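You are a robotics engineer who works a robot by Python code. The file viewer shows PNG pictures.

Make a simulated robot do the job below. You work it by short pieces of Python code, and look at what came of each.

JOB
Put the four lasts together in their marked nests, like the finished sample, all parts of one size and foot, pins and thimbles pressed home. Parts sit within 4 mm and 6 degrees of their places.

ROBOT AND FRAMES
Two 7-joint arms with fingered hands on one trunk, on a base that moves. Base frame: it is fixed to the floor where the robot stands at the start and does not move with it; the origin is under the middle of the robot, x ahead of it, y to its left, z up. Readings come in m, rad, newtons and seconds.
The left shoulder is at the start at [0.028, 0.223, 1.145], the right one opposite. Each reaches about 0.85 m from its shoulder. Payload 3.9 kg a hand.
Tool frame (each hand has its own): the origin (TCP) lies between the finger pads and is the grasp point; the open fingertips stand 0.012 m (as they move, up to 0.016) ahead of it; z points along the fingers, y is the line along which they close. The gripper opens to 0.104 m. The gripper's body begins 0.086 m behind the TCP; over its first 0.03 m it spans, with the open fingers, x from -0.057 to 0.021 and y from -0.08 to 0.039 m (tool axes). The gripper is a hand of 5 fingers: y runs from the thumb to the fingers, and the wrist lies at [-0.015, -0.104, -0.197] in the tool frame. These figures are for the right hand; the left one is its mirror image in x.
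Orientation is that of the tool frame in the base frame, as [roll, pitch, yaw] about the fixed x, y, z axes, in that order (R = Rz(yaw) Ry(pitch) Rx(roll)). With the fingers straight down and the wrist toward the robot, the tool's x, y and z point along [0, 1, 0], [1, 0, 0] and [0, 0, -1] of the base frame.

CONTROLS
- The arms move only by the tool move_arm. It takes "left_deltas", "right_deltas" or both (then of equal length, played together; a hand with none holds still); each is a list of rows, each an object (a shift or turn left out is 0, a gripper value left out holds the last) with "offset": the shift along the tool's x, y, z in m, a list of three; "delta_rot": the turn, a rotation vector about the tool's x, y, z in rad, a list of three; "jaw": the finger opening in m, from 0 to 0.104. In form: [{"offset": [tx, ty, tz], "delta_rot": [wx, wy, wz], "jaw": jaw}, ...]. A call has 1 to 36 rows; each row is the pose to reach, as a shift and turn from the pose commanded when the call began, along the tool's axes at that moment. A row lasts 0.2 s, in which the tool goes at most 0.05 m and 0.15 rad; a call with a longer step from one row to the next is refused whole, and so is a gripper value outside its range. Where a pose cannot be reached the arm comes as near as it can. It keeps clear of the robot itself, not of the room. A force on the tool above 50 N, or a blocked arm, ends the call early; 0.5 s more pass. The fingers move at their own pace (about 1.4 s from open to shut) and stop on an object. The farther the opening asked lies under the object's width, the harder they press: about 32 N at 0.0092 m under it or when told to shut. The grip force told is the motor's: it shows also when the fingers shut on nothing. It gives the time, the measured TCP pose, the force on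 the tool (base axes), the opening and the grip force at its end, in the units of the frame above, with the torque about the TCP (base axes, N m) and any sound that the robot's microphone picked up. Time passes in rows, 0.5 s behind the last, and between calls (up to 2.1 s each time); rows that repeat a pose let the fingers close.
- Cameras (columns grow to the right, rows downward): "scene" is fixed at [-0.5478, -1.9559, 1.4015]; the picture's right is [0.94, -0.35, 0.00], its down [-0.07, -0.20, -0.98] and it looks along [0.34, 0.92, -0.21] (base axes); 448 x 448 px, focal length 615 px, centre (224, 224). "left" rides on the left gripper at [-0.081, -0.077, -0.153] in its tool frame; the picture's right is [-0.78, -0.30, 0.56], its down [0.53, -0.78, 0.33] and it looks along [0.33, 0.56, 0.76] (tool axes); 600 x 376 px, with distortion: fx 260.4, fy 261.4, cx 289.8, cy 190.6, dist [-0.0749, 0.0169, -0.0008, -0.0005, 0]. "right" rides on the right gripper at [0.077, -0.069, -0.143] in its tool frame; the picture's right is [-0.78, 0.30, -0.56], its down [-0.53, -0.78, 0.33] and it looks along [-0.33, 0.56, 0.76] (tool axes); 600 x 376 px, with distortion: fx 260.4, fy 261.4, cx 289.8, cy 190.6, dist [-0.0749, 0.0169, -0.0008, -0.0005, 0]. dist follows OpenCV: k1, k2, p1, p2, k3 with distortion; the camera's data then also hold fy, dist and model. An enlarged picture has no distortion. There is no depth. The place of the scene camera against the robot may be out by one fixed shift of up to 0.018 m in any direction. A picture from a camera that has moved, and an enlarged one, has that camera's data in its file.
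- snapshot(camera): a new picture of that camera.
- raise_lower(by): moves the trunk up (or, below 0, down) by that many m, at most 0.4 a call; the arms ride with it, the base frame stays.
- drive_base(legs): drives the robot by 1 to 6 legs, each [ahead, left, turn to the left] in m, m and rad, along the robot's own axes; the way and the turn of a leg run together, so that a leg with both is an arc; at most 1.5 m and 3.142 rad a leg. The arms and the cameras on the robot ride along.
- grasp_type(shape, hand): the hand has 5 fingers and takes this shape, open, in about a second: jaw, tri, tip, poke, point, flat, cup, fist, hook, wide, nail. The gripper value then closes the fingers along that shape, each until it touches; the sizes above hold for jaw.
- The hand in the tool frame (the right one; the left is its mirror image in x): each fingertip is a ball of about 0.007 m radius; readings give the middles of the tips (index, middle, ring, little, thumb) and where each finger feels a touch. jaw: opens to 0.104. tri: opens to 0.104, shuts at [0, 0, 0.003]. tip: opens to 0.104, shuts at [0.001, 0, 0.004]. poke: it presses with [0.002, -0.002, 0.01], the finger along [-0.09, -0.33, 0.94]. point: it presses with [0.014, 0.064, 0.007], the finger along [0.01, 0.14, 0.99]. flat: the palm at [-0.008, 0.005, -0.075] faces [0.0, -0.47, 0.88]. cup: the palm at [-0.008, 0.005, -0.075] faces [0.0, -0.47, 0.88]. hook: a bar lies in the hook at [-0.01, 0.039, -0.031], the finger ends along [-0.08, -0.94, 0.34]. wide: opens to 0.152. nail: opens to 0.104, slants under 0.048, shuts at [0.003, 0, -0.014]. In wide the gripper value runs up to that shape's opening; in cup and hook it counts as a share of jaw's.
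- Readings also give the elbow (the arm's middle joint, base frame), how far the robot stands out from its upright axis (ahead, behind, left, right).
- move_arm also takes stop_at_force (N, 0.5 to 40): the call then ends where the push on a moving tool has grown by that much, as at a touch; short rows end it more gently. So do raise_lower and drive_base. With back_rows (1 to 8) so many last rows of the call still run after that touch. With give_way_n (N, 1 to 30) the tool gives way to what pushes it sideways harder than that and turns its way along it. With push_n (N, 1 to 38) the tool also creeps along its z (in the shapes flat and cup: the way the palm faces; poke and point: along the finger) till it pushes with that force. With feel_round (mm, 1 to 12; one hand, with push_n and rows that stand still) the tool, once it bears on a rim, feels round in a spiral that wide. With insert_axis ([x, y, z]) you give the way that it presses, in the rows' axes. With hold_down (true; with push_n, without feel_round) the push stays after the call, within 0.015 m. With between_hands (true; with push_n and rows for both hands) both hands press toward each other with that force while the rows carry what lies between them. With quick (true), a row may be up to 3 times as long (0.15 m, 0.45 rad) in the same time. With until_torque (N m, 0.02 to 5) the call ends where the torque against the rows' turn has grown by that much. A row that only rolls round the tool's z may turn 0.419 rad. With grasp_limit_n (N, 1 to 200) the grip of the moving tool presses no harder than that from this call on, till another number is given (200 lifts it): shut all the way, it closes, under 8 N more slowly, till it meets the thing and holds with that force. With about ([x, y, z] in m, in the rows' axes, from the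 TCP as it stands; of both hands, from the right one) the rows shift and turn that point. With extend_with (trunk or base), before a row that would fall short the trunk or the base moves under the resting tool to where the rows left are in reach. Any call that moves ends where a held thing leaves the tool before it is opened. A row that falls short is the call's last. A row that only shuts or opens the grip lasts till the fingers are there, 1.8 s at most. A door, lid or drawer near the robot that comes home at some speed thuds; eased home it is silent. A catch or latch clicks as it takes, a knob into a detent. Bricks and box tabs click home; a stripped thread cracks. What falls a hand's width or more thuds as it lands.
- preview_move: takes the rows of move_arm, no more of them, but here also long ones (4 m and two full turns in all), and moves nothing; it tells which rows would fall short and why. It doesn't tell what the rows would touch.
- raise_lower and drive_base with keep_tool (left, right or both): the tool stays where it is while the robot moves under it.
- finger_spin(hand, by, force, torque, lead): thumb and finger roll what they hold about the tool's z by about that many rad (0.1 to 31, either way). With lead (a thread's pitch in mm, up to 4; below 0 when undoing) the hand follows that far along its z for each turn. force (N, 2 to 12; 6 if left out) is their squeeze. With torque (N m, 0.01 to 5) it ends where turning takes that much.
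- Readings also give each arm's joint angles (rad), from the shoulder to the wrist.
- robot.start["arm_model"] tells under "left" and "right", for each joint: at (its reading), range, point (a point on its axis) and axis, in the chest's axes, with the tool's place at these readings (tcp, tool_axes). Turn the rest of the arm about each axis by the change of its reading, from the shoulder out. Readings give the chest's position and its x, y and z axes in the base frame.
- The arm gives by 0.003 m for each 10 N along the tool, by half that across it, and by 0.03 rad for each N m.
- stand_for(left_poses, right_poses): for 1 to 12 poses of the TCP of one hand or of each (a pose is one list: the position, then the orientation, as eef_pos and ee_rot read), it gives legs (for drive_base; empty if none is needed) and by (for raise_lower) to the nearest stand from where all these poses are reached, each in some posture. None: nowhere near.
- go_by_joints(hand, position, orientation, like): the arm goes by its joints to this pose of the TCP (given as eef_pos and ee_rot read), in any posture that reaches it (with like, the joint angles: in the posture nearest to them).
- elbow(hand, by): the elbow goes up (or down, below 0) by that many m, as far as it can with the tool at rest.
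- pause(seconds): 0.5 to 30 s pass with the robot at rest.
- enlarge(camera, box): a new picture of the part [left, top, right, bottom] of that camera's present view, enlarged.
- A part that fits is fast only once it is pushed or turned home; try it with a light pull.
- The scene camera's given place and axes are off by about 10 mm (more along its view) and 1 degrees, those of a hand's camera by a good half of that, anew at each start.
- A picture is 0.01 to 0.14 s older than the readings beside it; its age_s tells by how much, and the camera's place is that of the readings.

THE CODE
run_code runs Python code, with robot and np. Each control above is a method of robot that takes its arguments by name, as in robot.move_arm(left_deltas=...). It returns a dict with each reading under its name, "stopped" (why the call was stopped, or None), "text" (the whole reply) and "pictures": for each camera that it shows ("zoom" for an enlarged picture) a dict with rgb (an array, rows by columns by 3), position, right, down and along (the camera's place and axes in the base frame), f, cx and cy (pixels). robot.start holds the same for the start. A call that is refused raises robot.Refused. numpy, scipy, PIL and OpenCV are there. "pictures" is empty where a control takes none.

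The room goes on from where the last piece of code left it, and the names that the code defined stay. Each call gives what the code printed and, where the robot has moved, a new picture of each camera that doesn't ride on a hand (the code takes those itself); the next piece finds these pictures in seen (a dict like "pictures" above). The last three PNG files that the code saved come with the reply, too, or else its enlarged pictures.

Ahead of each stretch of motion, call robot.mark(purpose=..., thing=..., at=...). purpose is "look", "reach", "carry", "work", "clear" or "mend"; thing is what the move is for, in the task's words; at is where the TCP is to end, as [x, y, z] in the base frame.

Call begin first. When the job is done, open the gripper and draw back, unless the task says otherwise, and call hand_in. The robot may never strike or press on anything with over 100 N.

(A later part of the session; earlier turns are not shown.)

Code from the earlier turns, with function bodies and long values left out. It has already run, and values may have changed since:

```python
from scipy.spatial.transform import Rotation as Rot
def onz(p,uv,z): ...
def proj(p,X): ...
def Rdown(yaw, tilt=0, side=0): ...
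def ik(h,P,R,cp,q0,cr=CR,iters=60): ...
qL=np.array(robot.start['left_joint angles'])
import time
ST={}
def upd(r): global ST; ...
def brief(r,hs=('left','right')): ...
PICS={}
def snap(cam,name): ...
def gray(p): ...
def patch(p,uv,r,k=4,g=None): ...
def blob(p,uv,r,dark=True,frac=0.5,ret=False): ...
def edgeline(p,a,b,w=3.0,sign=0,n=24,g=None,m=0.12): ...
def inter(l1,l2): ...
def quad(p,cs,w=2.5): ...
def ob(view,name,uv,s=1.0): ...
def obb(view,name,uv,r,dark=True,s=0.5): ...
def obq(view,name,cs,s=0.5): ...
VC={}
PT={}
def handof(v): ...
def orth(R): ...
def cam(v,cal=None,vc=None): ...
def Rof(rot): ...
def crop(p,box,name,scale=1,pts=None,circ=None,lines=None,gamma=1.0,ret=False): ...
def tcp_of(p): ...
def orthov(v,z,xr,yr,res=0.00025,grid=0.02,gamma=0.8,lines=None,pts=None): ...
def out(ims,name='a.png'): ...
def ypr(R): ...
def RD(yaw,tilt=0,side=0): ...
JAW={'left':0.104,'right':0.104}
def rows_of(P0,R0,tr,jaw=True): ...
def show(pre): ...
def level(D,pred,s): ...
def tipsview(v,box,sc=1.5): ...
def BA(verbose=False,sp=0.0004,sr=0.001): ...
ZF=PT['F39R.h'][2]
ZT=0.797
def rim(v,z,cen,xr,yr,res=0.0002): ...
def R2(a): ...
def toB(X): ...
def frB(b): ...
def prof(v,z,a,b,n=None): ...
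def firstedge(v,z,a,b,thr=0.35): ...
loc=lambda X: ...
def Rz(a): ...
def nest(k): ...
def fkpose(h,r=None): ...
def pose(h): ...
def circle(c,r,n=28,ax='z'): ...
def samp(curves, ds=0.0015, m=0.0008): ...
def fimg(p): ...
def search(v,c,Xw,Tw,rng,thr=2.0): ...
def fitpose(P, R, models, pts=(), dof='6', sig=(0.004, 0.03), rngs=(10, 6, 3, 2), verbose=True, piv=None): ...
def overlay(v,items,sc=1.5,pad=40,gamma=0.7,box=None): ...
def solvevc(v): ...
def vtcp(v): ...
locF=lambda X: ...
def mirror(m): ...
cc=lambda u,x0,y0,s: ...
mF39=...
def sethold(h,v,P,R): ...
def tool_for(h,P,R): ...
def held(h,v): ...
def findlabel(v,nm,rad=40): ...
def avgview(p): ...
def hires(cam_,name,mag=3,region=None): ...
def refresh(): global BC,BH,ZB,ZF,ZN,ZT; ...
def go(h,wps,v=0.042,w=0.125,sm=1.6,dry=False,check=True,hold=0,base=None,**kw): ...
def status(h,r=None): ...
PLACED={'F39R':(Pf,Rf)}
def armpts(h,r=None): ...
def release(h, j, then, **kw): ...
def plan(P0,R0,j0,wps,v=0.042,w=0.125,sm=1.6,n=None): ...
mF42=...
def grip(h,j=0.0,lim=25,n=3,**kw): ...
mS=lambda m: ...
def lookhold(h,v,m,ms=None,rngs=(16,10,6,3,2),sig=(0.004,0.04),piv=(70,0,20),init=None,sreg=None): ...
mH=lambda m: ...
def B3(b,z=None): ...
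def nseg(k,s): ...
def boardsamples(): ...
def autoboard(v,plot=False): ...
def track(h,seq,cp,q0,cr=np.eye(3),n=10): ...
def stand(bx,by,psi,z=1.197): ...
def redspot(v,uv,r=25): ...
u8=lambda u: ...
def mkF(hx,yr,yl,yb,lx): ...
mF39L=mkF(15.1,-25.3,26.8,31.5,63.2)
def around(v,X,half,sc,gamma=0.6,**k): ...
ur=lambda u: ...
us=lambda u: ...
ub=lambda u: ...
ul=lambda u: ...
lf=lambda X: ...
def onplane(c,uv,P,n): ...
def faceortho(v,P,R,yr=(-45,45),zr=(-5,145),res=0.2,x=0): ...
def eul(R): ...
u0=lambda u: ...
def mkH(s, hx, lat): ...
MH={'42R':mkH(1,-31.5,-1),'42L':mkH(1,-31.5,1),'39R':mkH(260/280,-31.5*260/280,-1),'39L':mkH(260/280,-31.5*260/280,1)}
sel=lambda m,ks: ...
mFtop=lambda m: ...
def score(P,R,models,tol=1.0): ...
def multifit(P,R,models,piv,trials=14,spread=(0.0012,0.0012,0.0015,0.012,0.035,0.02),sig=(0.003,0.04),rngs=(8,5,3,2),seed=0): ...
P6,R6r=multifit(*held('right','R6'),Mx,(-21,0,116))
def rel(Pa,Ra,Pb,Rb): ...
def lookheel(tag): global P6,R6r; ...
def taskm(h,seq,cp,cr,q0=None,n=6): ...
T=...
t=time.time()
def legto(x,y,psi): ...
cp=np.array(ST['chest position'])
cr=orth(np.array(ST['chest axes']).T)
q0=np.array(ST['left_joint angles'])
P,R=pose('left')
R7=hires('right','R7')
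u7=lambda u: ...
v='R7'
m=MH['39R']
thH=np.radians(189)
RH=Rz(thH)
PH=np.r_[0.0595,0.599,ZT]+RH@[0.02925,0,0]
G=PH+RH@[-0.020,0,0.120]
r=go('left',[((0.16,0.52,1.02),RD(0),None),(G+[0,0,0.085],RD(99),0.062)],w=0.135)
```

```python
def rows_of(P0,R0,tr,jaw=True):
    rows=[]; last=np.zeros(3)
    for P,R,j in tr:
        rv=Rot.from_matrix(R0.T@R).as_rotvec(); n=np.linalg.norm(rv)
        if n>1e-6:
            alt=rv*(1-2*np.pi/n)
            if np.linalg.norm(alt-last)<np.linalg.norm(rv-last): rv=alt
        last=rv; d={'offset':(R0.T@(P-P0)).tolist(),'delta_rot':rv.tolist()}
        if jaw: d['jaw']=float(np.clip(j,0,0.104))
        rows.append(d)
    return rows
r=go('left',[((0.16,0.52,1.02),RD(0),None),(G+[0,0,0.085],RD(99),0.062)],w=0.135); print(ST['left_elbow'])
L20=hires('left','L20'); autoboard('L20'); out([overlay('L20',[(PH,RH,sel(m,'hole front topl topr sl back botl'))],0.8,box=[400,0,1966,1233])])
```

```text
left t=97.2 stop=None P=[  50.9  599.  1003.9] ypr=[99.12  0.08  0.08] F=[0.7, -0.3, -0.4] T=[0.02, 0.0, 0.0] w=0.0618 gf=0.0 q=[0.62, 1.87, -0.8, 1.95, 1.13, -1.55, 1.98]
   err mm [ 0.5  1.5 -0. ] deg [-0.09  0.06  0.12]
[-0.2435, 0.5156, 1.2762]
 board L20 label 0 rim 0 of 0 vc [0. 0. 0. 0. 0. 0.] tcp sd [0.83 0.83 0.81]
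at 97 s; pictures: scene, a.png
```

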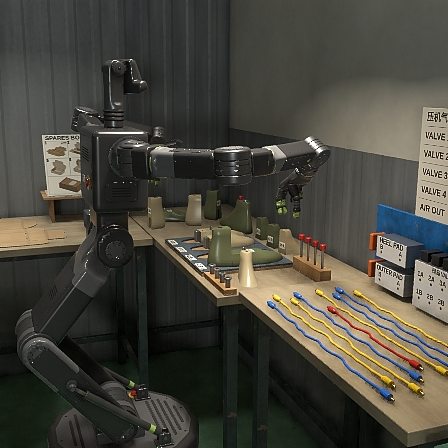

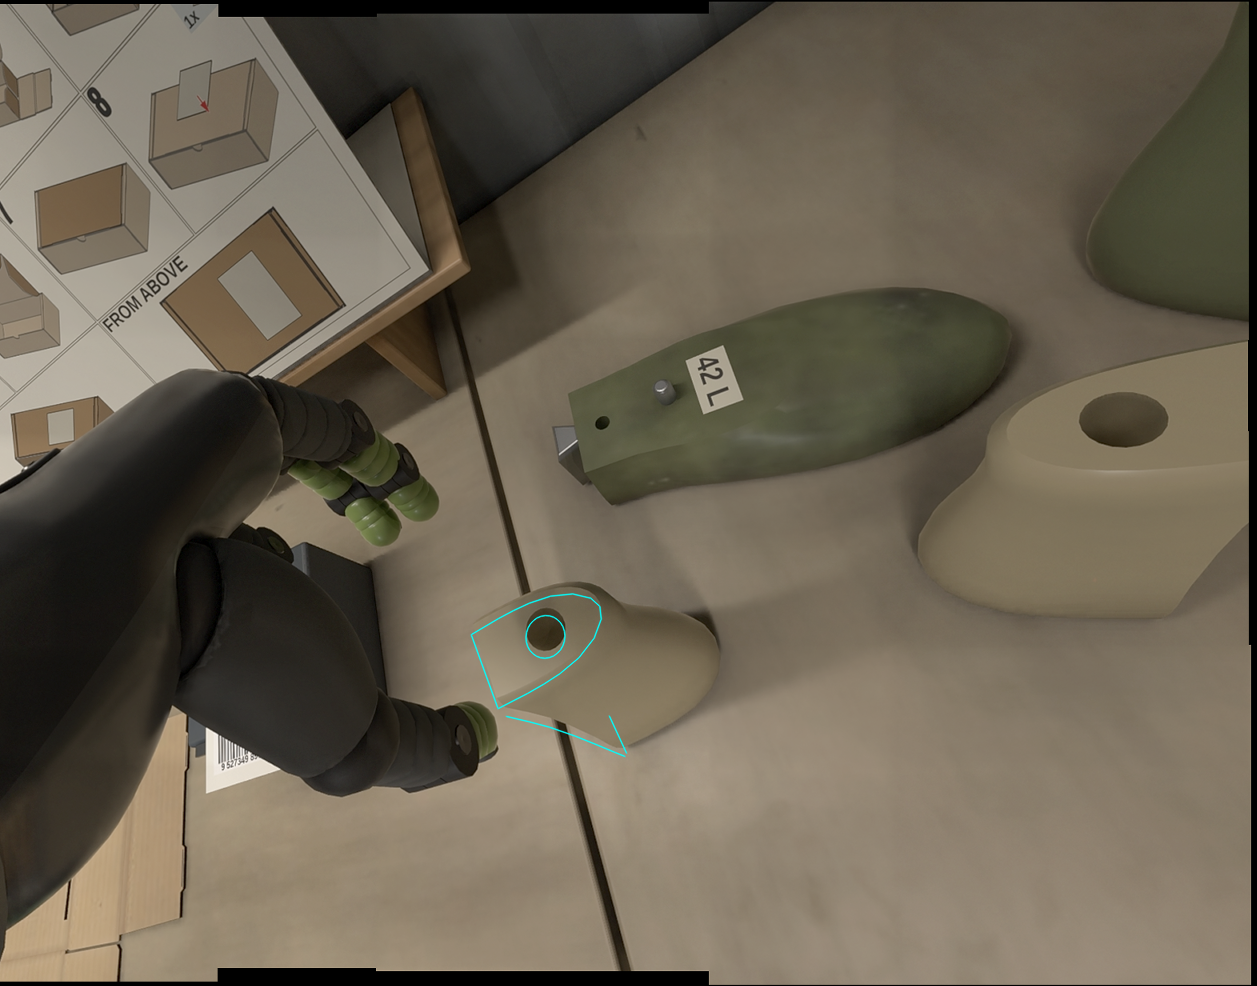

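```python
v='L20'; u8=lambda u:cc(u,400,0,0.8)
obb(v,'H39R.h',u8((545,629)),25); obb(v,'H39L.h',u8((1123,419)),52); ob(v,'F42L.st',u8((661,386)),1.5)
BA(False,sp=0.0007,sr=0.0012); refresh(); ZN=ZT+0.0098; show(('H39','F42L','th')); print(VC['L20']*1000)
c=cam('L20'); hole=onz(c,blob(L20,u8((602,423)),9),ZF); lab=np.array([onz(c,u,ZF+.0004) for u in quad(L20,[u8(u) for u in [(723,346),(743,401),(704,414),(686,360)]])])
th=np.arctan2(*(lab.mean(0)-hole)[1::-1]); F42L0=(np.r_[hole[:2]-R2(th)@[0.0163,0],ZT],Rz(th)); print('F42L',F42L0[0],np.degrees(th))
PH=np.r_[PT['H39R.h'][:2],ZT]+RH@[0.02925,0,0]
S9=hires('scene','S9',6,[130,175,205,250])
PH,RH=fitpose(PH,RH,{'L20':sel(m,'hole front topl topr sl'),'S9':sel(m,'hole label slot sl botl')},dof='xyt',rngs=(8,5,3,2),sig=(0.003,0.06),piv=(-29,0,135))
out([overlay('L20',[(PH,RH,sel(m,'hole front topl topr sl back botl'))],2),overlay('S9',[(PH,RH,list(m.values()))],2.5)])
```

```text
left rot [11.6  0.9 -3.4] cam in tool [ -83.3  -83.9 -154.4] sd [0.3 0.3 0.7] [0.8 0.8 0.8]
right rot [ 7.4  1.5 11.7] cam in tool [  82.9  -87.2 -161.6] sd [0.6 0.5 0.8] [1.2 1.2 1. ]
cost 107.6 n 438
board [0.1925 0.0881] 0.03 ZB 0.8161 ZT 0.7987 labels [[-0.1503, 0.1722], [-0.1503, 0.0573], [-0.1503, -0.0577], [-0.1504, -0.1726]]
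F42L.st [131.2 729.  857.8]; H39L.h [237.4 601.6 933.8]; H39R.h [ 60.4 601.5 933.8]; th1 [  50.1 -179.9  847.8]; th2 [  50.2 -228.1  848. ]; th3 [  50.3 -276.1  848.3]; th4 [  50.3 -324.1  848.3]
[-0.0123  0.0629 -0.3385  0.0165  0.1823  0.156 ]
F42L [0.0769 0.735  0.7987] -6.166758811163786
 pose [ 31.7 598.1 798.7] rpy [   0.      0.   -173.11] sd [0.09 0.1  0.  ] [0.   0.   0.32]
   L20 0:22/28(-0.5) 1:9/21(-0.6) 2:20/23(-0.3) 3:15/23(0.3) 4:64/82(0.2)
   S9 0:28/28(0.2) 1:71/76(-0.1) 2:72/72(-0.1) 3:17/82(-0.0) 4:13/13(-0.2)
at 97 s; pictures: a.png
```

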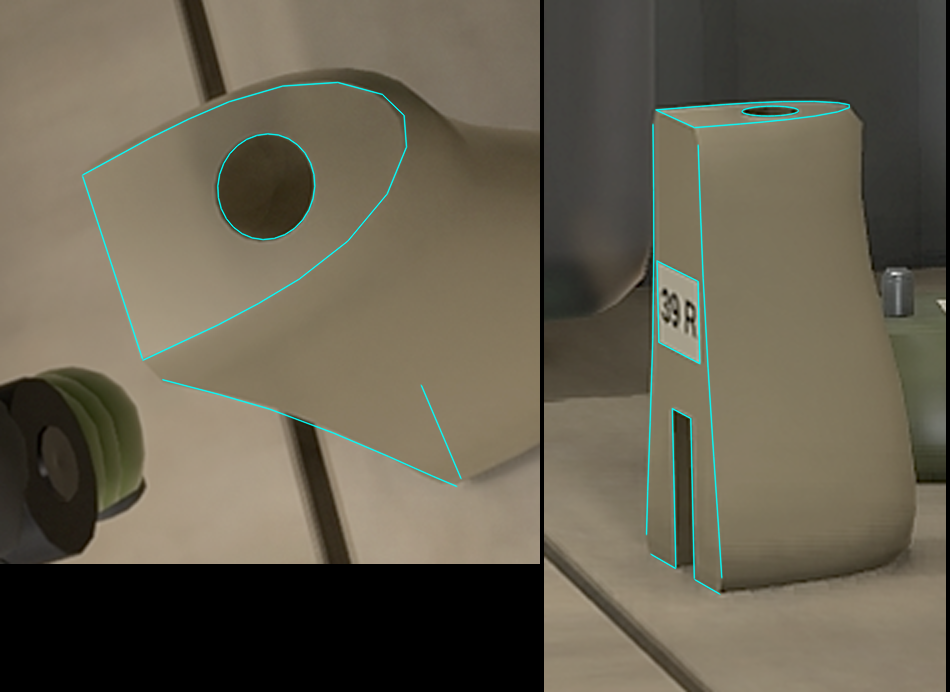

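```python
def yawof(R): return np.degrees(np.arctan2(R[1,0],R[0,0]))
G=PH+RH@[-0.021,0,0.120]
r=go('left',[(G+[0,0,0.035],RD(yawof(RH)-90),None,0.03),(G,None,None,0.015)],base='L20')
if r['stopped'] is None and np.linalg.norm(r['left_wrist_force'])<3: r=grip('left',n=4)
L21=hires('left','L21'); S10=hires('scene','S10',6,[130,175,205,250])
PH2,RH2=multifit(PH,RH,{'L21':sel(m,'hole topl topr back sl'),'S10':sel(m,'label slot botl')},(-20,0,30),spread=(0.001,0.001,0.0003,0.004,0.004,0.025),sig=(0.003,0.003,0.001,0.01,0.01,0.04)); sethold('left','L21',PH2,RH2)
out([overlay('L21',[(PH2,RH2,sel(m,'hole front topl topr sl back botl'))],1,pad=100),overlay('S10',[(PH2,RH2,list(m.values()))],2,pad=50)])
```

```text
left t=98.8 stop=None P=[ 52.3 600.4 919.7] ypr=[96.62 -0.16  0.05] F=[0.1, -0.4, 0.5] T=[0.04, -0.02, -0.03] w=0.0618 gf=0.0 q=[0.53, 1.77, -0.94, 1.92, 0.98, -1.39, 2.09]
   err mm [-0.2 -0.2  1. ] deg [ 0.15  0.07 -0.26]
left t=101.1 stop=None P=[ 52.2 600.4 919.9] ypr=[96.7  -0.16  0.02] F=[-0.3, 0.6, 0.2] T=[0.02, 0.0, 0.03] w=0.0303 gf=25.7 q=[0.53, 1.78, -0.94, 1.92, 0.98, -1.39, 2.09]
   left_mean force: [-0.03, 0.24, 0.01] | left_touch: [[-0.0082, 0.018, 0.0048], [0.0084, 0.0199, 0.004], -, -, [0.0004, -0.02, 0.0035]]
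   tips [[-8.9, 22.7, 4.3], [8.3, 23.8, 4.9], [25.2, -5.9, -63.3], [35.8, -6.4, -69.2], [0.1, -24.4, 3.7]]
 score 0.63
 pose [ 31.8 596.3 798.5] rpy [   0.56   -0.13 -172.99] sd [0.13 0.15 0.16] [0.13 0.14 0.38]
   L21 0:6/28(0.1) 1:18/23(-0.5) 2:22/23(0.6) 3:10/26(0.4) 4:38/82(-0.0)
   S10 0:69/76(0.0) 1:72/72(-0.0) 2:13/13(-0.1)
 hold [ 20.6  -2.  121.4]
at 101 s; pictures: scene, a.png
```

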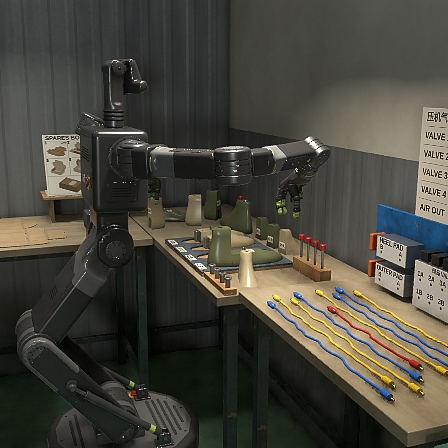

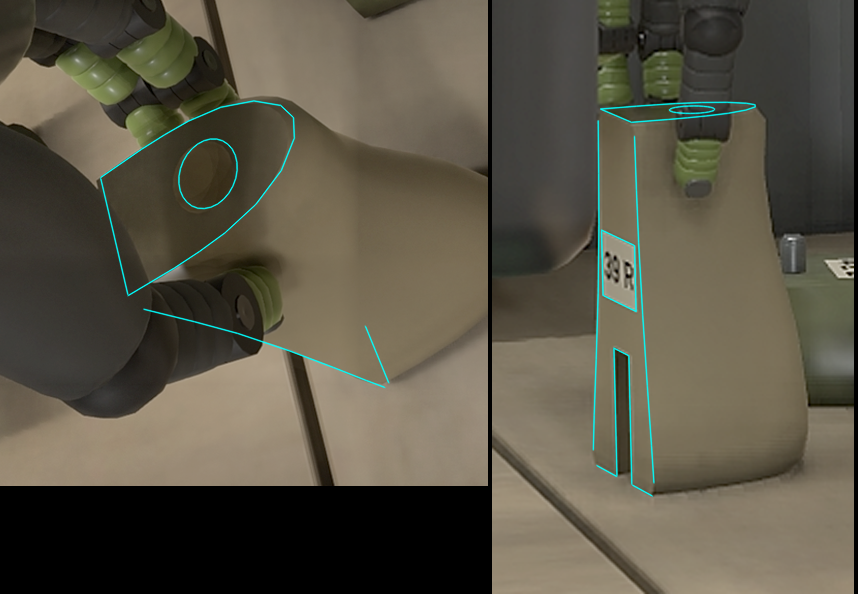

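```python
autoboard('L16'); autoboard('L15'); autoboard('R7')
def fore_fit(key,views,init=None):
    mF={'39R':mF39,'39L':mF39L,'42R':mF42}.get(key) or mF42L
    P,R=PLACED['F'+key] if init is None else init; P=np.r_[P[:2],ZN]; R=Rz(np.radians(yawof(R))); lx=mF[2][0][0]
    lab=[(lx,-18,46.5),(lx,18,46.5),(lx+20,18,46.5),(lx+20,-18,46.5),(lx,-18,46.5)]
    M={v:[{'h':mF[0],'r':mF[1],'l':lab}[k] for k in ks] for v,ks in views.items()}
    P,R=fitpose(P,R,M,dof='xyt',rngs=(6,3,2),piv=(30,0,46)); PLACED['F'+key]=(P,R); return P,R
PF,RF=fore_fit('39R',{'L16':'hrl','L15':'hrl','R7':'hrl'})
Ph=PF+RF@[-0.001,0,0]; Tp,Tr=tool_for('left',Ph,RF); print(Tp,ypr(Tr))
robot.mark(purpose='carry',thing='heel 39 R onto its forepart',at=Tp.tolist())
P,R=pose('left')
wps=[(P+[0,0,0.03],None,None,0.02),(P+[0.01,-0.02,0.075],RD(90),None,0.035),((0.17,0.42,1.02),RD(-5),None),(np.r_[Tp[:2],1.012],Tr,None),(Tp+[0,0,0.058],None,None,0.015)]
r=go('left',wps,w=0.14); print(ST['left_elbow'])
def shots(tag,h,X,mag=5):
    o='left' if h=='right' else 'right'; vh=h[0].upper()+tag; vo=o[0].upper()+tag
    hires(h,vh); autoboard(vh)
    u=proj(cam('S1raw'),X)[0]; hires('scene','S'+tag,6,[u[0]-37,u[1]-45,u[0]+37,u[1]+45])
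    p=snap(o,'tmp'); u=proj(p,X)[0]; hires(o,vo,mag,[max(0,u[0]-110),max(0,u[1]-70),min(600,u[0]+110),min(376,u[1]+90)]); autoboard(vo); return vh,'S'+tag,vo
vh,vs,vo=shots('22','left',PF+[0,0,0.1]); P6,R6r=held('left',vh); mm=list(m.values())
out([overlay(vh,[(P6,R6r,sel(m,'hole front topl topr sl back botl')),(PF,RF,mF39)],0.8,pad=100),overlay(vs,[(P6,R6r,sel(m,'hole sr')),(PF,RF,mS(mF39))],1.5,pad=70),overlay(vo,[(P6,R6r,sel(m,'hole sr sl front botr')),(PF,RF,mS(mF39))],1.5,pad=60)])
```

```text
board L16 label 376 rim 264 of 642 vc [-0.1  0.5 -0.5 -0.6 -1.1 -0.2] tcp sd [0.26 0.15 0.27]
 board L15 label 192 rim 195 of 389 vc [ 0.4  0.1 -0.8  0.1 -0.2  0. ] tcp sd [0.13 0.13 0.24]
 board R7 label 331 rim 142 of 473 vc [-0.2 -0.7 -0.7  0.   0.7 -1. ] tcp sd [0.27 0.2  0.42]
 pose [147.5 146.  808.5] rpy [-0.   -0.   -0.38] sd [0.05 0.12 0.  ] [0.   0.   0.15]
   L16 0:28/28(0.5) 1:33/34(0.7) 2:72/72(0.1)
   L15 0:23/28(0.5) 1:34/34(0.1) 2:72/72(-0.1)
   R7 0:28/28(0.5) 1:34/34(0.2) 2:72/72(0.1)
[0.126  0.1459 0.93  ] [-90.7016  -0.7498  -0.0728]
left t=108.4 stop=None P=[125.7 144.9 987.8] ypr=[-90.66  -0.78   0.01] F=[0.1, 0.4, -3.0] T=[-0.01, 0.01, 0.03] w=0.0292 gf=25.1 q=[0.87, 0.96, -0.72, 2.09, 1.72, -1.41, -0.63]
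   left_touch: [[-0.0081, 0.0183, 0.0056], [0.009, 0.0186, 0.0035], -, -, [-0.0004, -0.02, 0.004]]
   err mm [-0.3 -0.9 -0.2] deg [-0.03 -0.08  0.05]
[-0.0476, 0.4624, 1.0795]
 board L22 label 365 rim 142 of 508 vc [ 0.4  0.7 -0.3 -1.   0.8 -0.6] tcp sd [0.17 0.17 0.24]
 board R22 label 231 rim 89 of 320 vc [-0.1 -0.9 -0.2 -0.3  0.3 -1.2] tcp sd [0.36 0.45 0.56]
at 108 s; pictures: scene, a.png
```

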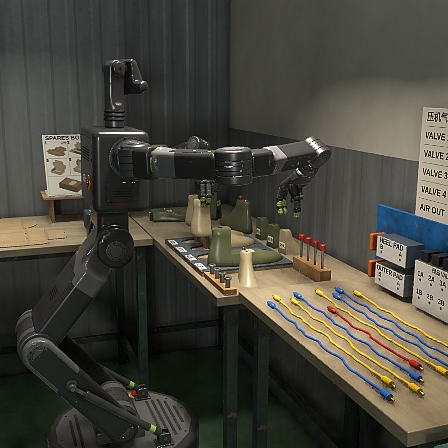

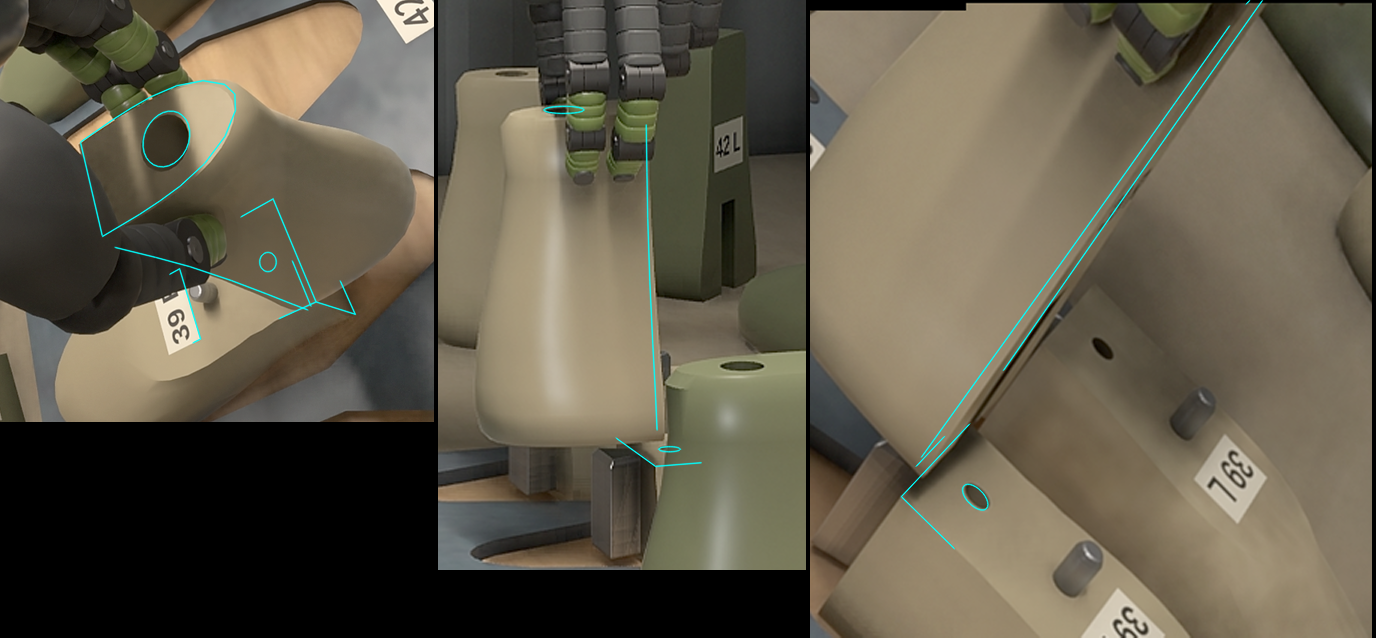

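```python
def nudge(P,R,piv,rv,d=(0,0,0)):
    pv=np.array(piv)/1000; Rn=R@Rot.from_rotvec(np.radians(rv)).as_matrix(); return P+R@(pv+np.array(d)/1000)-Rn@pv,Rn
Mx={vh:sel(m,'hole topl topr back sl'),vs:[m['sr'][1:]],vo:sel(m,'sr sl botr')+[m['slot'][2:]]}
P6,R6r=multifit(*nudge(*held('left',vh),(-21,0,116),(0,-2,0)),Mx,(-21,0,116),trials=24); print('heel vs fore',rel(P6,R6r,PF,RF))
out([overlay(vh,[(P6,R6r,sel(m,'hole front topl topr sl back'))],1.3,pad=40),overlay(vs,[(P6,R6r,sel(m,'hole sr'))],1.8,pad=30),crop(PICS[vo],[int(a) for a in np.r_[proj(cam(vo),P6)[0]-[70,200],proj(cam(vo),P6)[0]+[170,60]]],None,2.5,gamma=0.7,ret=True,lines=[proj(cam(vo),P6+np.array(c_)@R6r.T/1000) for c_ in sel(m,'sr sl slot')])])
```

```text
score 0.69
 pose [149.7 144.6 866.7] rpy [-0.98 -1.28 -0.69] sd [0.08 0.14 0.28] [0.15 0.06 0.11]
   L22 0:28/28(-0.5) 1:15/23(0.0) 2:20/23(-0.0) 3:13/26(-1.0) 4:25/82(-0.1)
   S22 0:67/69(0.0)
   R22 0:74/82(-0.0) 1:76/82(0.0) 2:13/13(0.3) 3:31/31(-0.3)
heel vs fore (array([ 2.3, -1.4, 58.2]), array([-0.98, -1.28, -0.31]))
at 108 s; pictures: a.png
```

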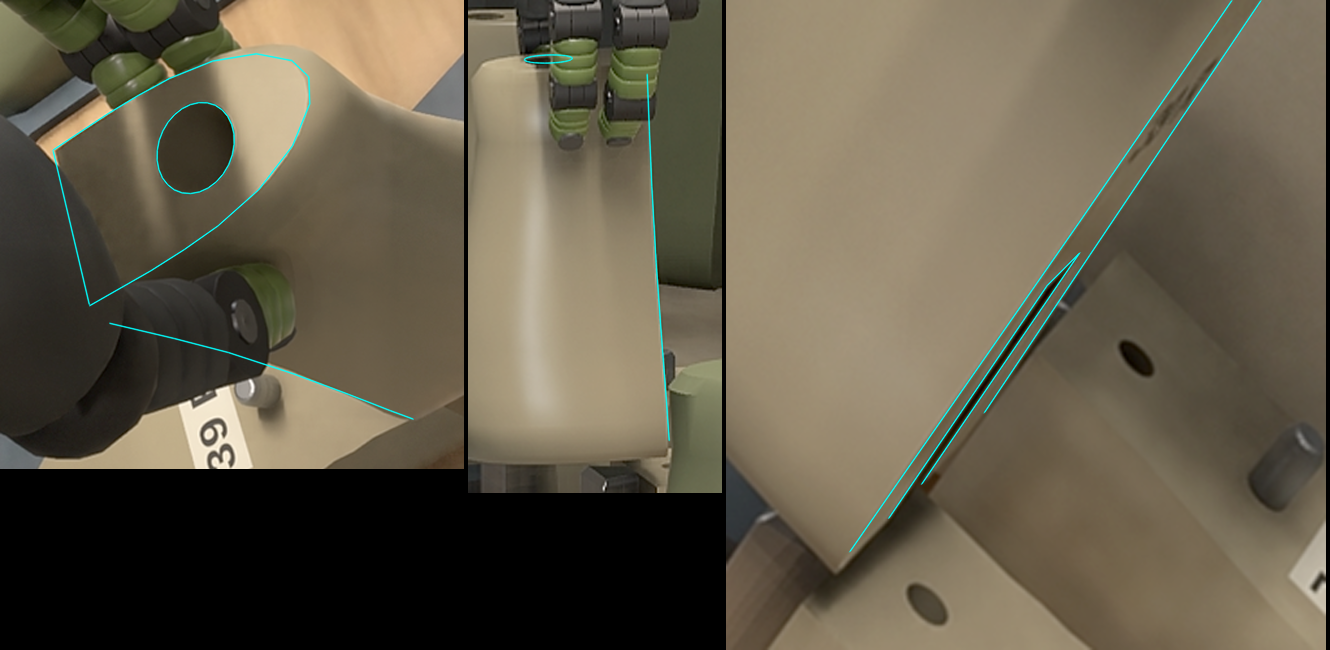

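```python
def slide(h,vh,P6,R6r,PF,RF,name,gap=0.0014,f=9):
    sethold(h,vh,P6,R6r); T1,Tr=tool_for(h,PF+RF@[-gap,0,0],RF); T2,_=tool_for(h,PF+RF@[-0.0008,0,0],RF); z=rel(P6,R6r,PF,RF)[0][2]/1000
    robot.mark(purpose='work',thing=name+' down the dovetail',at=T2.tolist())
    wps=[(T1+[0,0,0.053],Tr,None,0.004),(T1+[0,0,0.050],None,None,0.002),(T1+[0,0,0.038],None,None,0.003)] if z>0.048 else [(T2+[0,0,z-0.004],Tr,None,0.003)]
    return go(h,wps+[(T2+[0,0,-0.0025],None,None,0.005)],w=0.02,base=vh,stop_at_force=f)
r=slide('left',vh,P6,R6r,PF,RF,'heel 39 R')
vh,vs,vo=shots('23','left',PF+[0,0,0.08])
Mx={vh:sel(m,'hole topl topr back sl'),vs:[m['sr'][1:4]],vo:[m['sr'][1:],m['sl'][1:4]]}
P6,R6r=multifit(*held('left',vh),Mx,(-21,0,116),trials=12); print('heel vs fore',rel(P6,R6r,PF,RF))
out([overlay(vh,[(P6,R6r,sel(m,'hole front topl topr sl back')),(PF,RF,mF39[2:7])],0.9,pad=140),overlay(vs,[(P6,R6r,sel(m,'hole sr'))],1.5,pad=70),overlay(vo,[(P6,R6r,sel(m,'sr')),(PF,RF,mF39[:1])],1.3,pad=80)])
```

```text
hold [ 24.2  -0.5 120.7]
left t=112.7 stop=stopped in row 17 (left hand): the force on the tool changed by as much as was asked; the commanded pose now lies on the row's line, as far along as the tool got P=[125.  144.6 930.2] ypr=[-90.2    0.22  -1.19] F=[-0.2, -0.8, -1.4] T=[-0.02, -0.01, -0.01] w=0.0291 gf=24.9 q=[0.76, 0.95, -0.78, 2.06, 1.62, -1.34, -0.69]
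   left_touch: [[-0.0082, 0.0179, 0.0048], [0.0088, 0.0194, 0.0044], -, -, [-0.0007, -0.0202, 0.0032]] | stopped in row 17 (left hand): the force on the tool changed by as much as was asked; the commanded pose now lies on the row's line, as far along as the tool got
   err mm [-0.2 -0.6  2.9] deg [-0.03 -0.09  0.1 ]
 board L23 label 353 rim 147 of 501 vc [-0.4 -0.2 -0.4 -0.5 -0.  -0.8] tcp sd [0.12 0.12 0.22]
 board R23 label 262 rim 90 of 352 vc [-0.1 -1.1 -0.2 -0.6  0.3 -1.2] tcp sd [0.34 0.4  0.54]
 score 0.52
 pose [147.3 145.9 809.9] rpy [-0.17 -0.47  0.66] sd [0.1  0.15 0.35] [0.19 0.14 0.19]
   L23 0:28/28(-0.4) 1:16/23(0.1) 2:19/23(-0.4) 3:15/26(-0.4) 4:23/82(0.2)
   S23 0:27/29(-0.2)
   R23 0:38/69(0.0) 1:29/29(0.0)
heel vs fore (array([-0.2, -0.1,  1.4]), array([-0.17, -0.47,  1.04]))
at 113 s; pictures: scene, a.png
```

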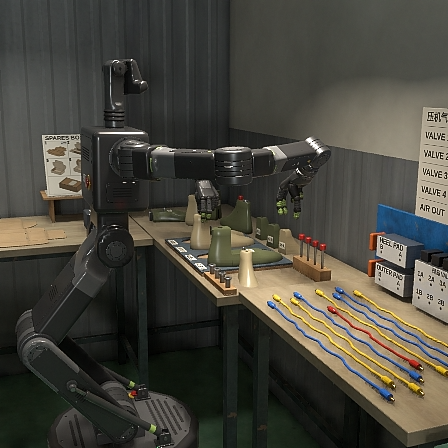

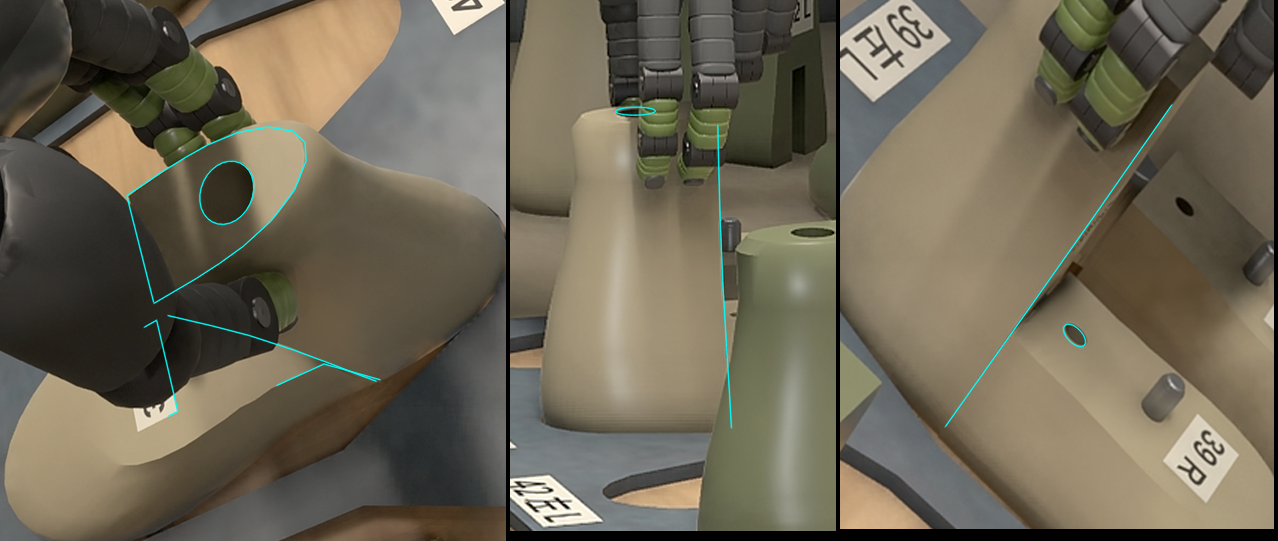

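```python
PLACED['H39R']=(P6,R6r); P,R=pose('left')
robot.mark(purpose='clear',thing='heel 39 R',at=(P+[0,0,0.07]).tolist())
r=release('left',0.058,[(P+[0,0,0.045],None,None,0.025),(P+[0,0.04,0.075],None,None),((0.103,0.571,0.99),RD(-96),None)])
PF,RF=F42L0; G=PF+RF@[0.076,-0.001,0.022]
robot.mark(purpose='reach',thing='forepart 42 L',at=G.tolist())
r=upd(robot.grasp_type(shape='jaw',hand='left')); JAW['left']=0.104
r=upd(robot.drive_base(legs=[legto(-0.17,0.13,0)])); status('left'); print(r['robot x, y, heading'],r['right_eef_pos'],r['left_elbow'])
r=go('left',[(G+[0,0,0.062],RD(yawof(RF)-90),None,0.035)]); print(r['left_elbow'],np.array(r['left_fingertips'])*1000)
L24=hires('left','L24'); autoboard('L24'); mF42L=mkF(16.3,-27.3,28.7,33.8,68.9)
PF,RF=fitpose(PF,RF,{'L24':mH(mF42L)+[[(88.9,-18,46.5),(88.9,18,46.5)]]},dof='xyt',rngs=(14,8,4,2),piv=(50,0,46))
out([overlay('L24',[(PF,RF,mF42L)],0.7,box=[400,0,1966,1233])])
```

```text
left t=118.0 stop=None P=[102.5 570.2 988.4] ypr=[-95.92   0.02  -0.27] F=[0.1, -0.8, -0.2] T=[0.02, -0.04, -0.03] w=0.0577 gf=0.2 q=[0.89, 1.34, -0.62, 0.97, 1.89, -2.01, -1.97]
   err mm [-0.5 -0.8 -1.6] elbow [-0.1295, 0.5197, 1.1513]
left t=120.8 stop=None P=[152.9 722.9 988. ] ypr=[-95.99  -0.08  -0.24] F=[-0.6, -0.2, -0.1] T=[-0.03, -0.02, 0.01] w=0.1037 gf=0.2 q=[0.89, 1.34, -0.62, 0.97, 1.89, -2.01, -1.97]
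[-0.1746, 0.1288, 0.004] [0.3043, -0.1542, 1.0293] [-0.0806, 0.6721, 1.1552]
left t=122.2 stop=None P=[150.6 725.5 882.1] ypr=[-95.93  -0.01  -0.2 ] F=[0.7, -0.3, -0.4] T=[0.03, -0.01, 0.03] w=0.1037 gf=0.2 q=[0.7, 1.26, -0.65, 0.85, 1.88, -1.83, -2.15]
   err mm [-1.8 -0.4 -0.7] deg [0.01 0.2  0.24]
[-0.0749, 0.6622, 1.119] [[ -6.2  57.9   2.9]
 [ 10.9  58.7   3.9]
 [ 27.7  58.7   0.2]
 [ 42.   53.5 -17.1]
 [ -0.3 -59.7   2.6]]
 board L24 label 155 rim 68 of 224 vc [ 0.  -0.4 -0.   0.6  0.4  0.7] tcp sd [0.41 0.71 0.5 ]
 pose [ 76.9 735.  798.7] rpy [-0.    0.   -6.38] sd [0.05 0.1  0.  ] [0.   0.   0.11]
   L24 0:21/28(0.4) 1:37/37(-0.2) 2:23/23(0.5) 3:4/4(-0.1) 4:3/3(0.2) 5:22/30(-0.6) 6:13/13(0.5) 7:13/13(-0.3) 8:23/23(0.1)
at 122 s; pictures: scene, a.png
```

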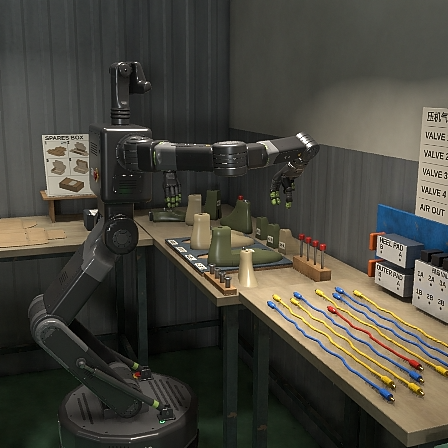

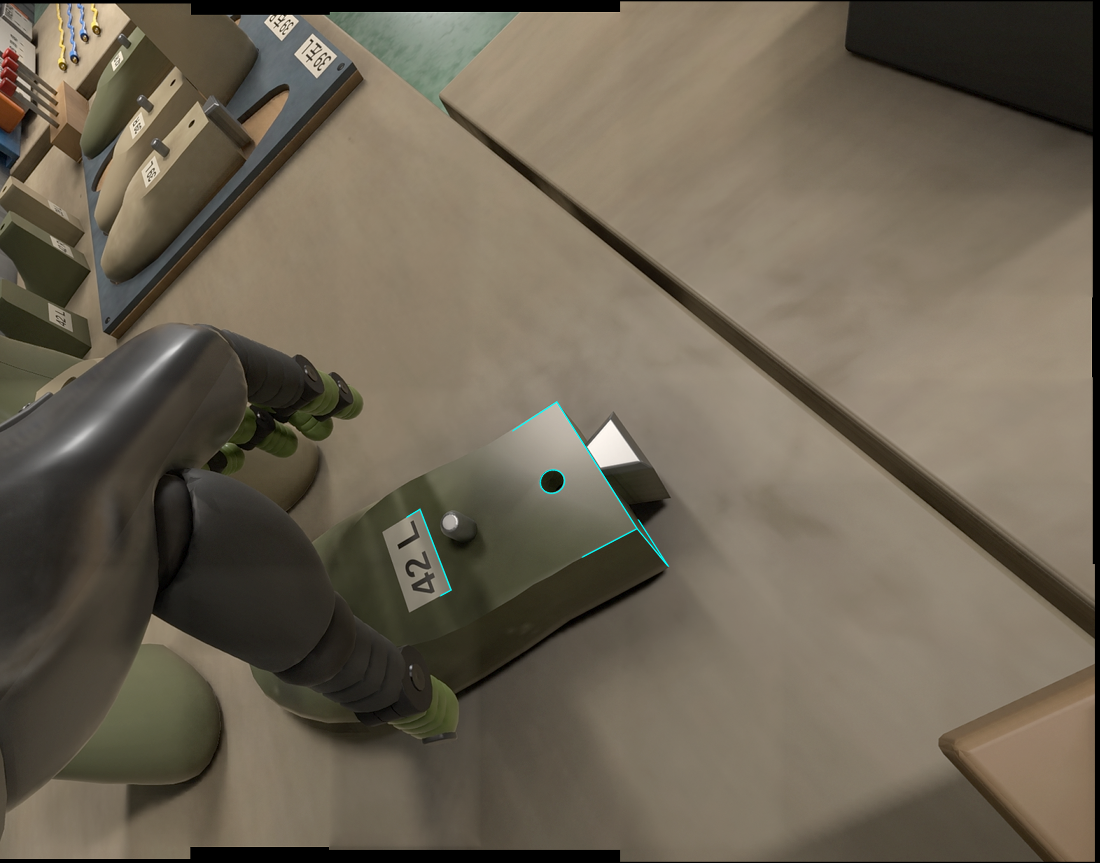

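```python
G=PF+RF@[0.077,-0.003,0.022]
r=go('left',[(G+[0,0,0.04],RD(yawof(RF)-90),None,0.025),(G,None,None,0.02)],base='L24')
if r['stopped'] is None and np.linalg.norm(r['left_wrist_force'])<3: r=grip('left',n=4)
L25=hires('left','L25'); autoboard('L25')
Pf,Rf=fitpose(PF,RF,{'L25':mH(mF42L)},rngs=(20,14,8,4,2),sig=(0.004,0.004,0.001,0.01,0.01,0.03),piv=(70,0,20)); sethold('left','L25',Pf,Rf)
out([overlay('L25',[(Pf,Rf,mF42L)],0.7,box=[600,400,1400,1150])])
```

```text
left t=124.3 stop=None P=[155.  723.7 821.4] ypr=[-96.6    0.18   0.27] F=[-0.2, 0.3, -0.4] T=[0.01, 0.0, -0.02] w=0.1037 gf=0.1 q=[0.68, 1.15, -0.66, 0.71, 1.81, -1.76, -2.27]
   err mm [1.9 0.2 0.6] deg [ 0.14 -0.29 -0.23]
left t=126.1 stop=None P=[154.4 723.7 821.6] ypr=[-96.68   0.2    0.28] F=[-0.4, 1.7, 1.4] T=[0.04, -0.03, -0.12] w=0.0812 gf=25.3 q=[0.68, 1.15, -0.66, 0.71, 1.81, -1.76, -2.27]
   left_mean force: [0.25, 0.12, 0.29] | left_touch: [[-0.0048, 0.0387, 0.0044], [0.0122, 0.0399, 0.0049], [0.0277, 0.0398, 0.0022], [0.0415, 0.0379, -0.0093], [0.0008, -0.0446, 0.0044]]
   tips [[-6.1, 43.9, 3.8], [11.2, 45.1, 3.7], [27.4, 44.9, -0.3], [43.1, 40.5, -12.5], [0.0, -48.5, 4.0]]
 board L25 label 0 rim 64 of 65 vc [-0.3 -0.3 -0.2  0.2 -0.2  0.1] tcp sd [0.75 0.77 0.47]
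 pose [ 77.8 733.9 797.9] rpy [-0.33 -0.34 -5.56] sd [0.08 0.24 0.17] [0.35 0.15 0.11]
   L25 0:12/28(0.2) 1:36/37(0.1) 2:23/23(0.1) 3:4/4(-0.0) 4:3/3(0.1) 5:30/30(-0.1) 6:13/13(0.6) 7:9/13(0.4)
 hold [-77.4  -1.4  23.7]
at 126 s; pictures: scene, a.png
```

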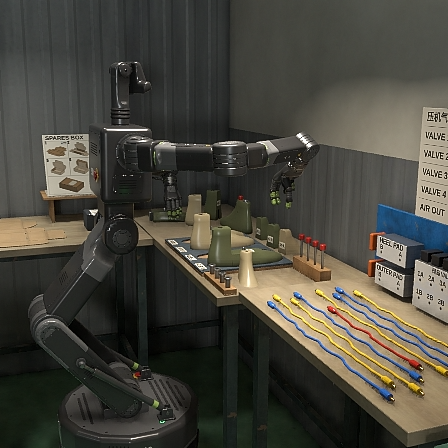

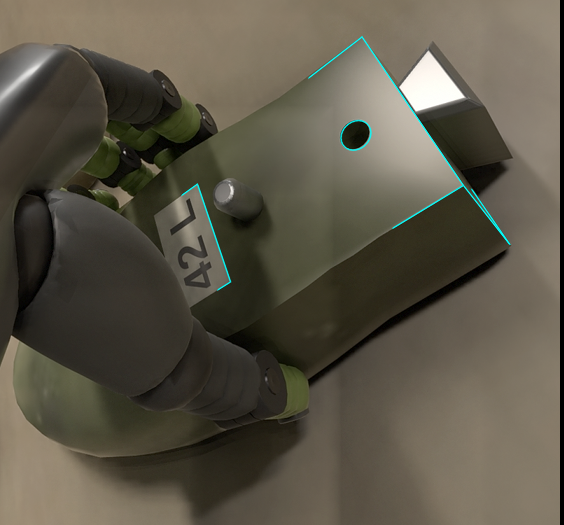

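```python
Pn,Rn=nest('42L'); Tp,Tr=tool_for('left',Pn,Rn); print(Tp,ypr(Tr))
robot.mark(purpose='carry',thing='forepart 42 L to its nest',at=Tp.tolist())
P,R=pose('left')
r=go('left',[(P+[-0.003,0,0.035],None,None,0.02),((0.115,0.705,0.965),RD(-93),None,0.038),((0.11,0.58,0.985),Tr,None,0.042),((0.20,0.32,0.995),None,None,0.042),((Tp[0]+0.008,Tp[1]+0.025,0.995),None,None,0.042),(Tp+[0,0,0.10],None,None,0.03),(Tp+[0,0,0.03],None,None,0.025)]); print(ST['left_elbow'])
vh,vs,vo=shots('26','left',Pn+[0.05,0,0.07])
Pf,Rf=multifit(*held('left',vh),{vh:mH(mF42L)},(77,0,20),trials=12,spread=(0.001,0.001,0.001,0.01,0.03,0.01),rngs=(12,8,4,2)); print('vs nest',rel(Pf,Rf,Pn,Rn))
out([overlay(vh,[(Pf,Rf,mF42L)],0.7,box=[600,300,1600,1150]),overlay(vs,[(Pf,Rf,mS(mF42L))],1.3,pad=150),overlay(vo,[(Pf,Rf,mS(mF42L))],1,pad=200)])
```

```text
[0.2211 0.0276 0.8322] [-91.0918   0.5163  -0.0542]
left t=132.9 stop=None P=[222.3  26.6 862.8] ypr=[-91.07   0.47  -0.29] F=[-0.6, 0.7, -6.8] T=[-0.02, 0.04, -0.03] w=0.0818 gf=24.5 q=[0.94, 0.19, -1.15, 1.57, 1.18, -1.22, -0.44]
   left_touch: [[-0.0054, 0.04, 0.0051], [0.0106, 0.0401, 0.0059], [0.0275, 0.0398, 0.0015], -, [-0.0011, -0.0427, 0.0049]]
   err mm [ 1.3 -1.   0.6] deg [-0.04  0.24  0.02]
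[0.1044, 0.3963, 1.0062]
 board L26 label 188 rim 69 of 262 vc [-0.4  0.5 -0.7 -0.5  0.2 -0. ] tcp sd [0.13 0.12 0.29]
 board R26 label 135 rim 70 of 206 vc [-0.1 -0.7  0.2 -0.3  0.   0.3] tcp sd [0.37 0.31 0.55]
 score 0.71
 pose [143.1  28.3 846.3] rpy [0.08 6.43 0.73] sd [0.09 0.28 0.17] [0.36 0.14 0.11]
   L26 0:20/28(0.3) 1:37/37(0.0) 2:23/23(0.1) 3:4/4(0.2) 4:3/3(-0.1) 5:11/30(-1.1) 6:13/13(0.4) 7:11/13(-0.1)
vs nest (array([-0.6, -2.4, 37.8]), array([0.08, 6.43, 0.7 ]))
at 133 s; pictures: scene, a.png
```

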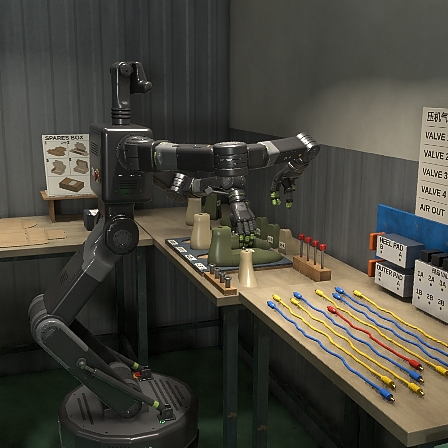

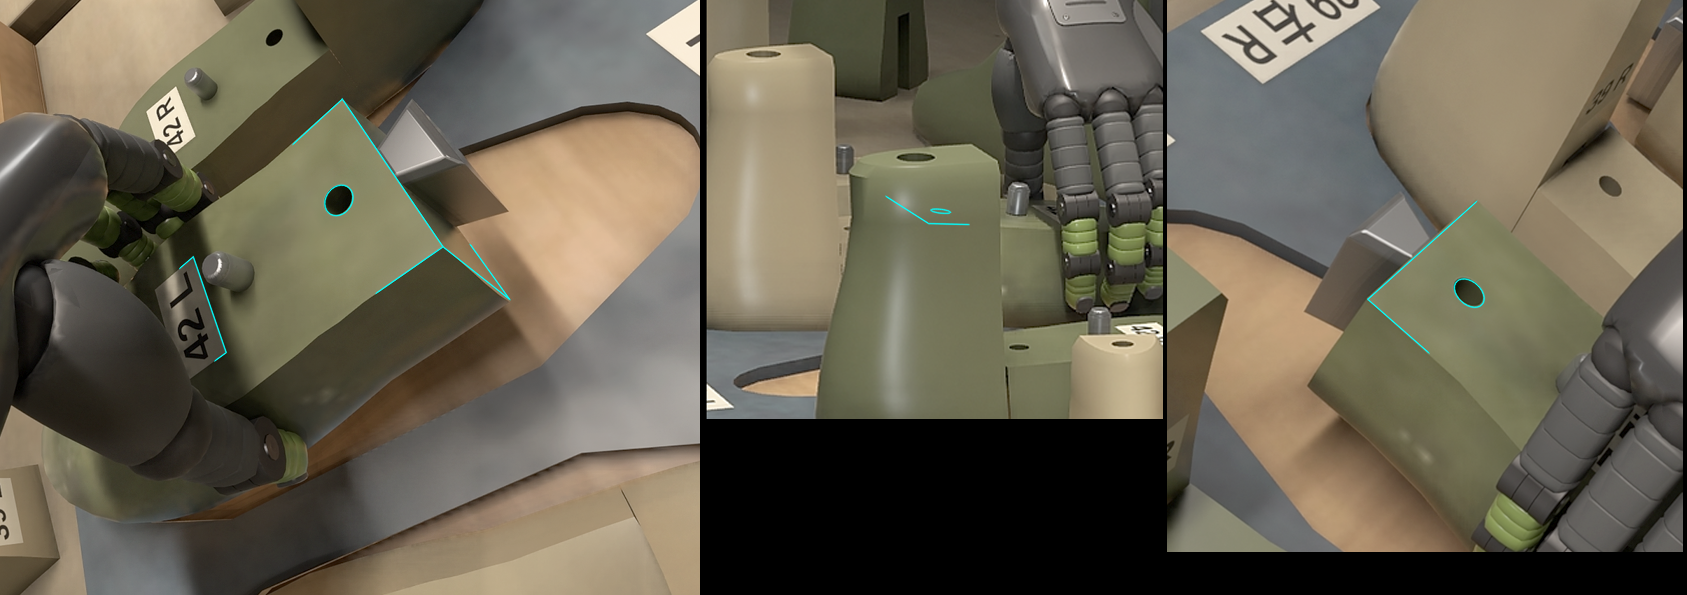

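```python
Pf,Rf=fitpose(Pf,Rf,{vh:mH(mF42L),vo:mS(mF42L)},rngs=(4,2),piv=(70,0,20)); sethold('left',vh,Pf,Rf); Tp,Tr=tool_for('left',Pn,Rn)
r=go('left',[(Tp+[0,0,0.013],Tr,None,0.008),(Tp+[0,0,-0.002],None,None,0.004)],w=0.04,base=vh,stop_at_force=11)
vh,vs,vo=shots('27','left',Pn+[0.05,0,0.05])
Pf,Rf=multifit(*held('left',vh),{vh:mH(mF42L),vo:mS(mF42L)},(77,0,20),trials=6,spread=(0.001,0.001,0.001,0.01,0.01,0.01)); print('vs nest',rel(Pf,Rf,Pn,Rn))
out([overlay(vh,[(Pf,Rf,mF42L)],0.7,box=[600,300,1600,1150]),overlay(vo,[(Pf,Rf,mS(mF42L))],0.9,pad=300)])
```

```text
pose [143.1  28.7 846.4] rpy [0.38 6.39 0.7 ] sd [0.07 0.23 0.12] [0.32 0.12 0.11]
   L26 0:19/28(0.3) 1:37/37(-0.3) 2:23/23(0.1) 3:4/4(0.1) 4:3/3(0.2) 5:11/30(-1.0) 6:13/13(0.5) 7:11/13(0.1)
   R26 0:26/28(0.2) 1:7/37(1.3) 2:12/13(-0.7)
 hold [-79.5   0.3  17.4]
left t=135.1 stop=None P=[220.8  27.7 835.1] ypr=[-91.78   0.12   6.2 ] F=[0.2, 0.7, -1.5] T=[0.0, 0.03, 0.02] w=0.0817 gf=24.7 q=[0.88, 0.22, -1.19, 1.62, 1.05, -1.12, -0.47]
   left_touch: [[-0.0061, 0.0395, 0.0046], [0.0111, 0.0395, 0.0053], [0.0276, 0.0384, 0.0022], -, [-0.0021, -0.043, 0.0038]]
   err mm [-0.1 -0.9  2.7] deg [-0.21 -0.07 -0.13]
 board L27 label 140 rim 77 of 229 vc [ 0.7  0.9 -0.6 -0.3  0.8  0.7] tcp sd [0.11 0.11 0.25]
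 board R27 label 102 rim 91 of 193 vc [-0.  -0.4 -0.1  0.1  0.4  0.3] tcp sd [0.38 0.29 0.51]
 score 0.71
 pose [143.2  30.6 809. ] rpy [-0.37  0.03  0.28] sd [0.05 0.24 0.12] [0.35 0.11 0.1 ]
   L27 0:25/28(0.2) 1:37/37(-0.1) 2:23/23(-0.0) 3:4/4(0.1) 4:3/3(0.1) 5:10/30(-0.9) 6:13/13(1.0) 7:13/13(-0.0)
   R27 0:28/28(0.3) 1:36/37(0.5) 2:6/13(-1.2)
vs nest (array([-0.5, -0.1,  0.4]), array([-0.37,  0.03,  0.25]))
at 135 s; pictures: scene, a.png
```

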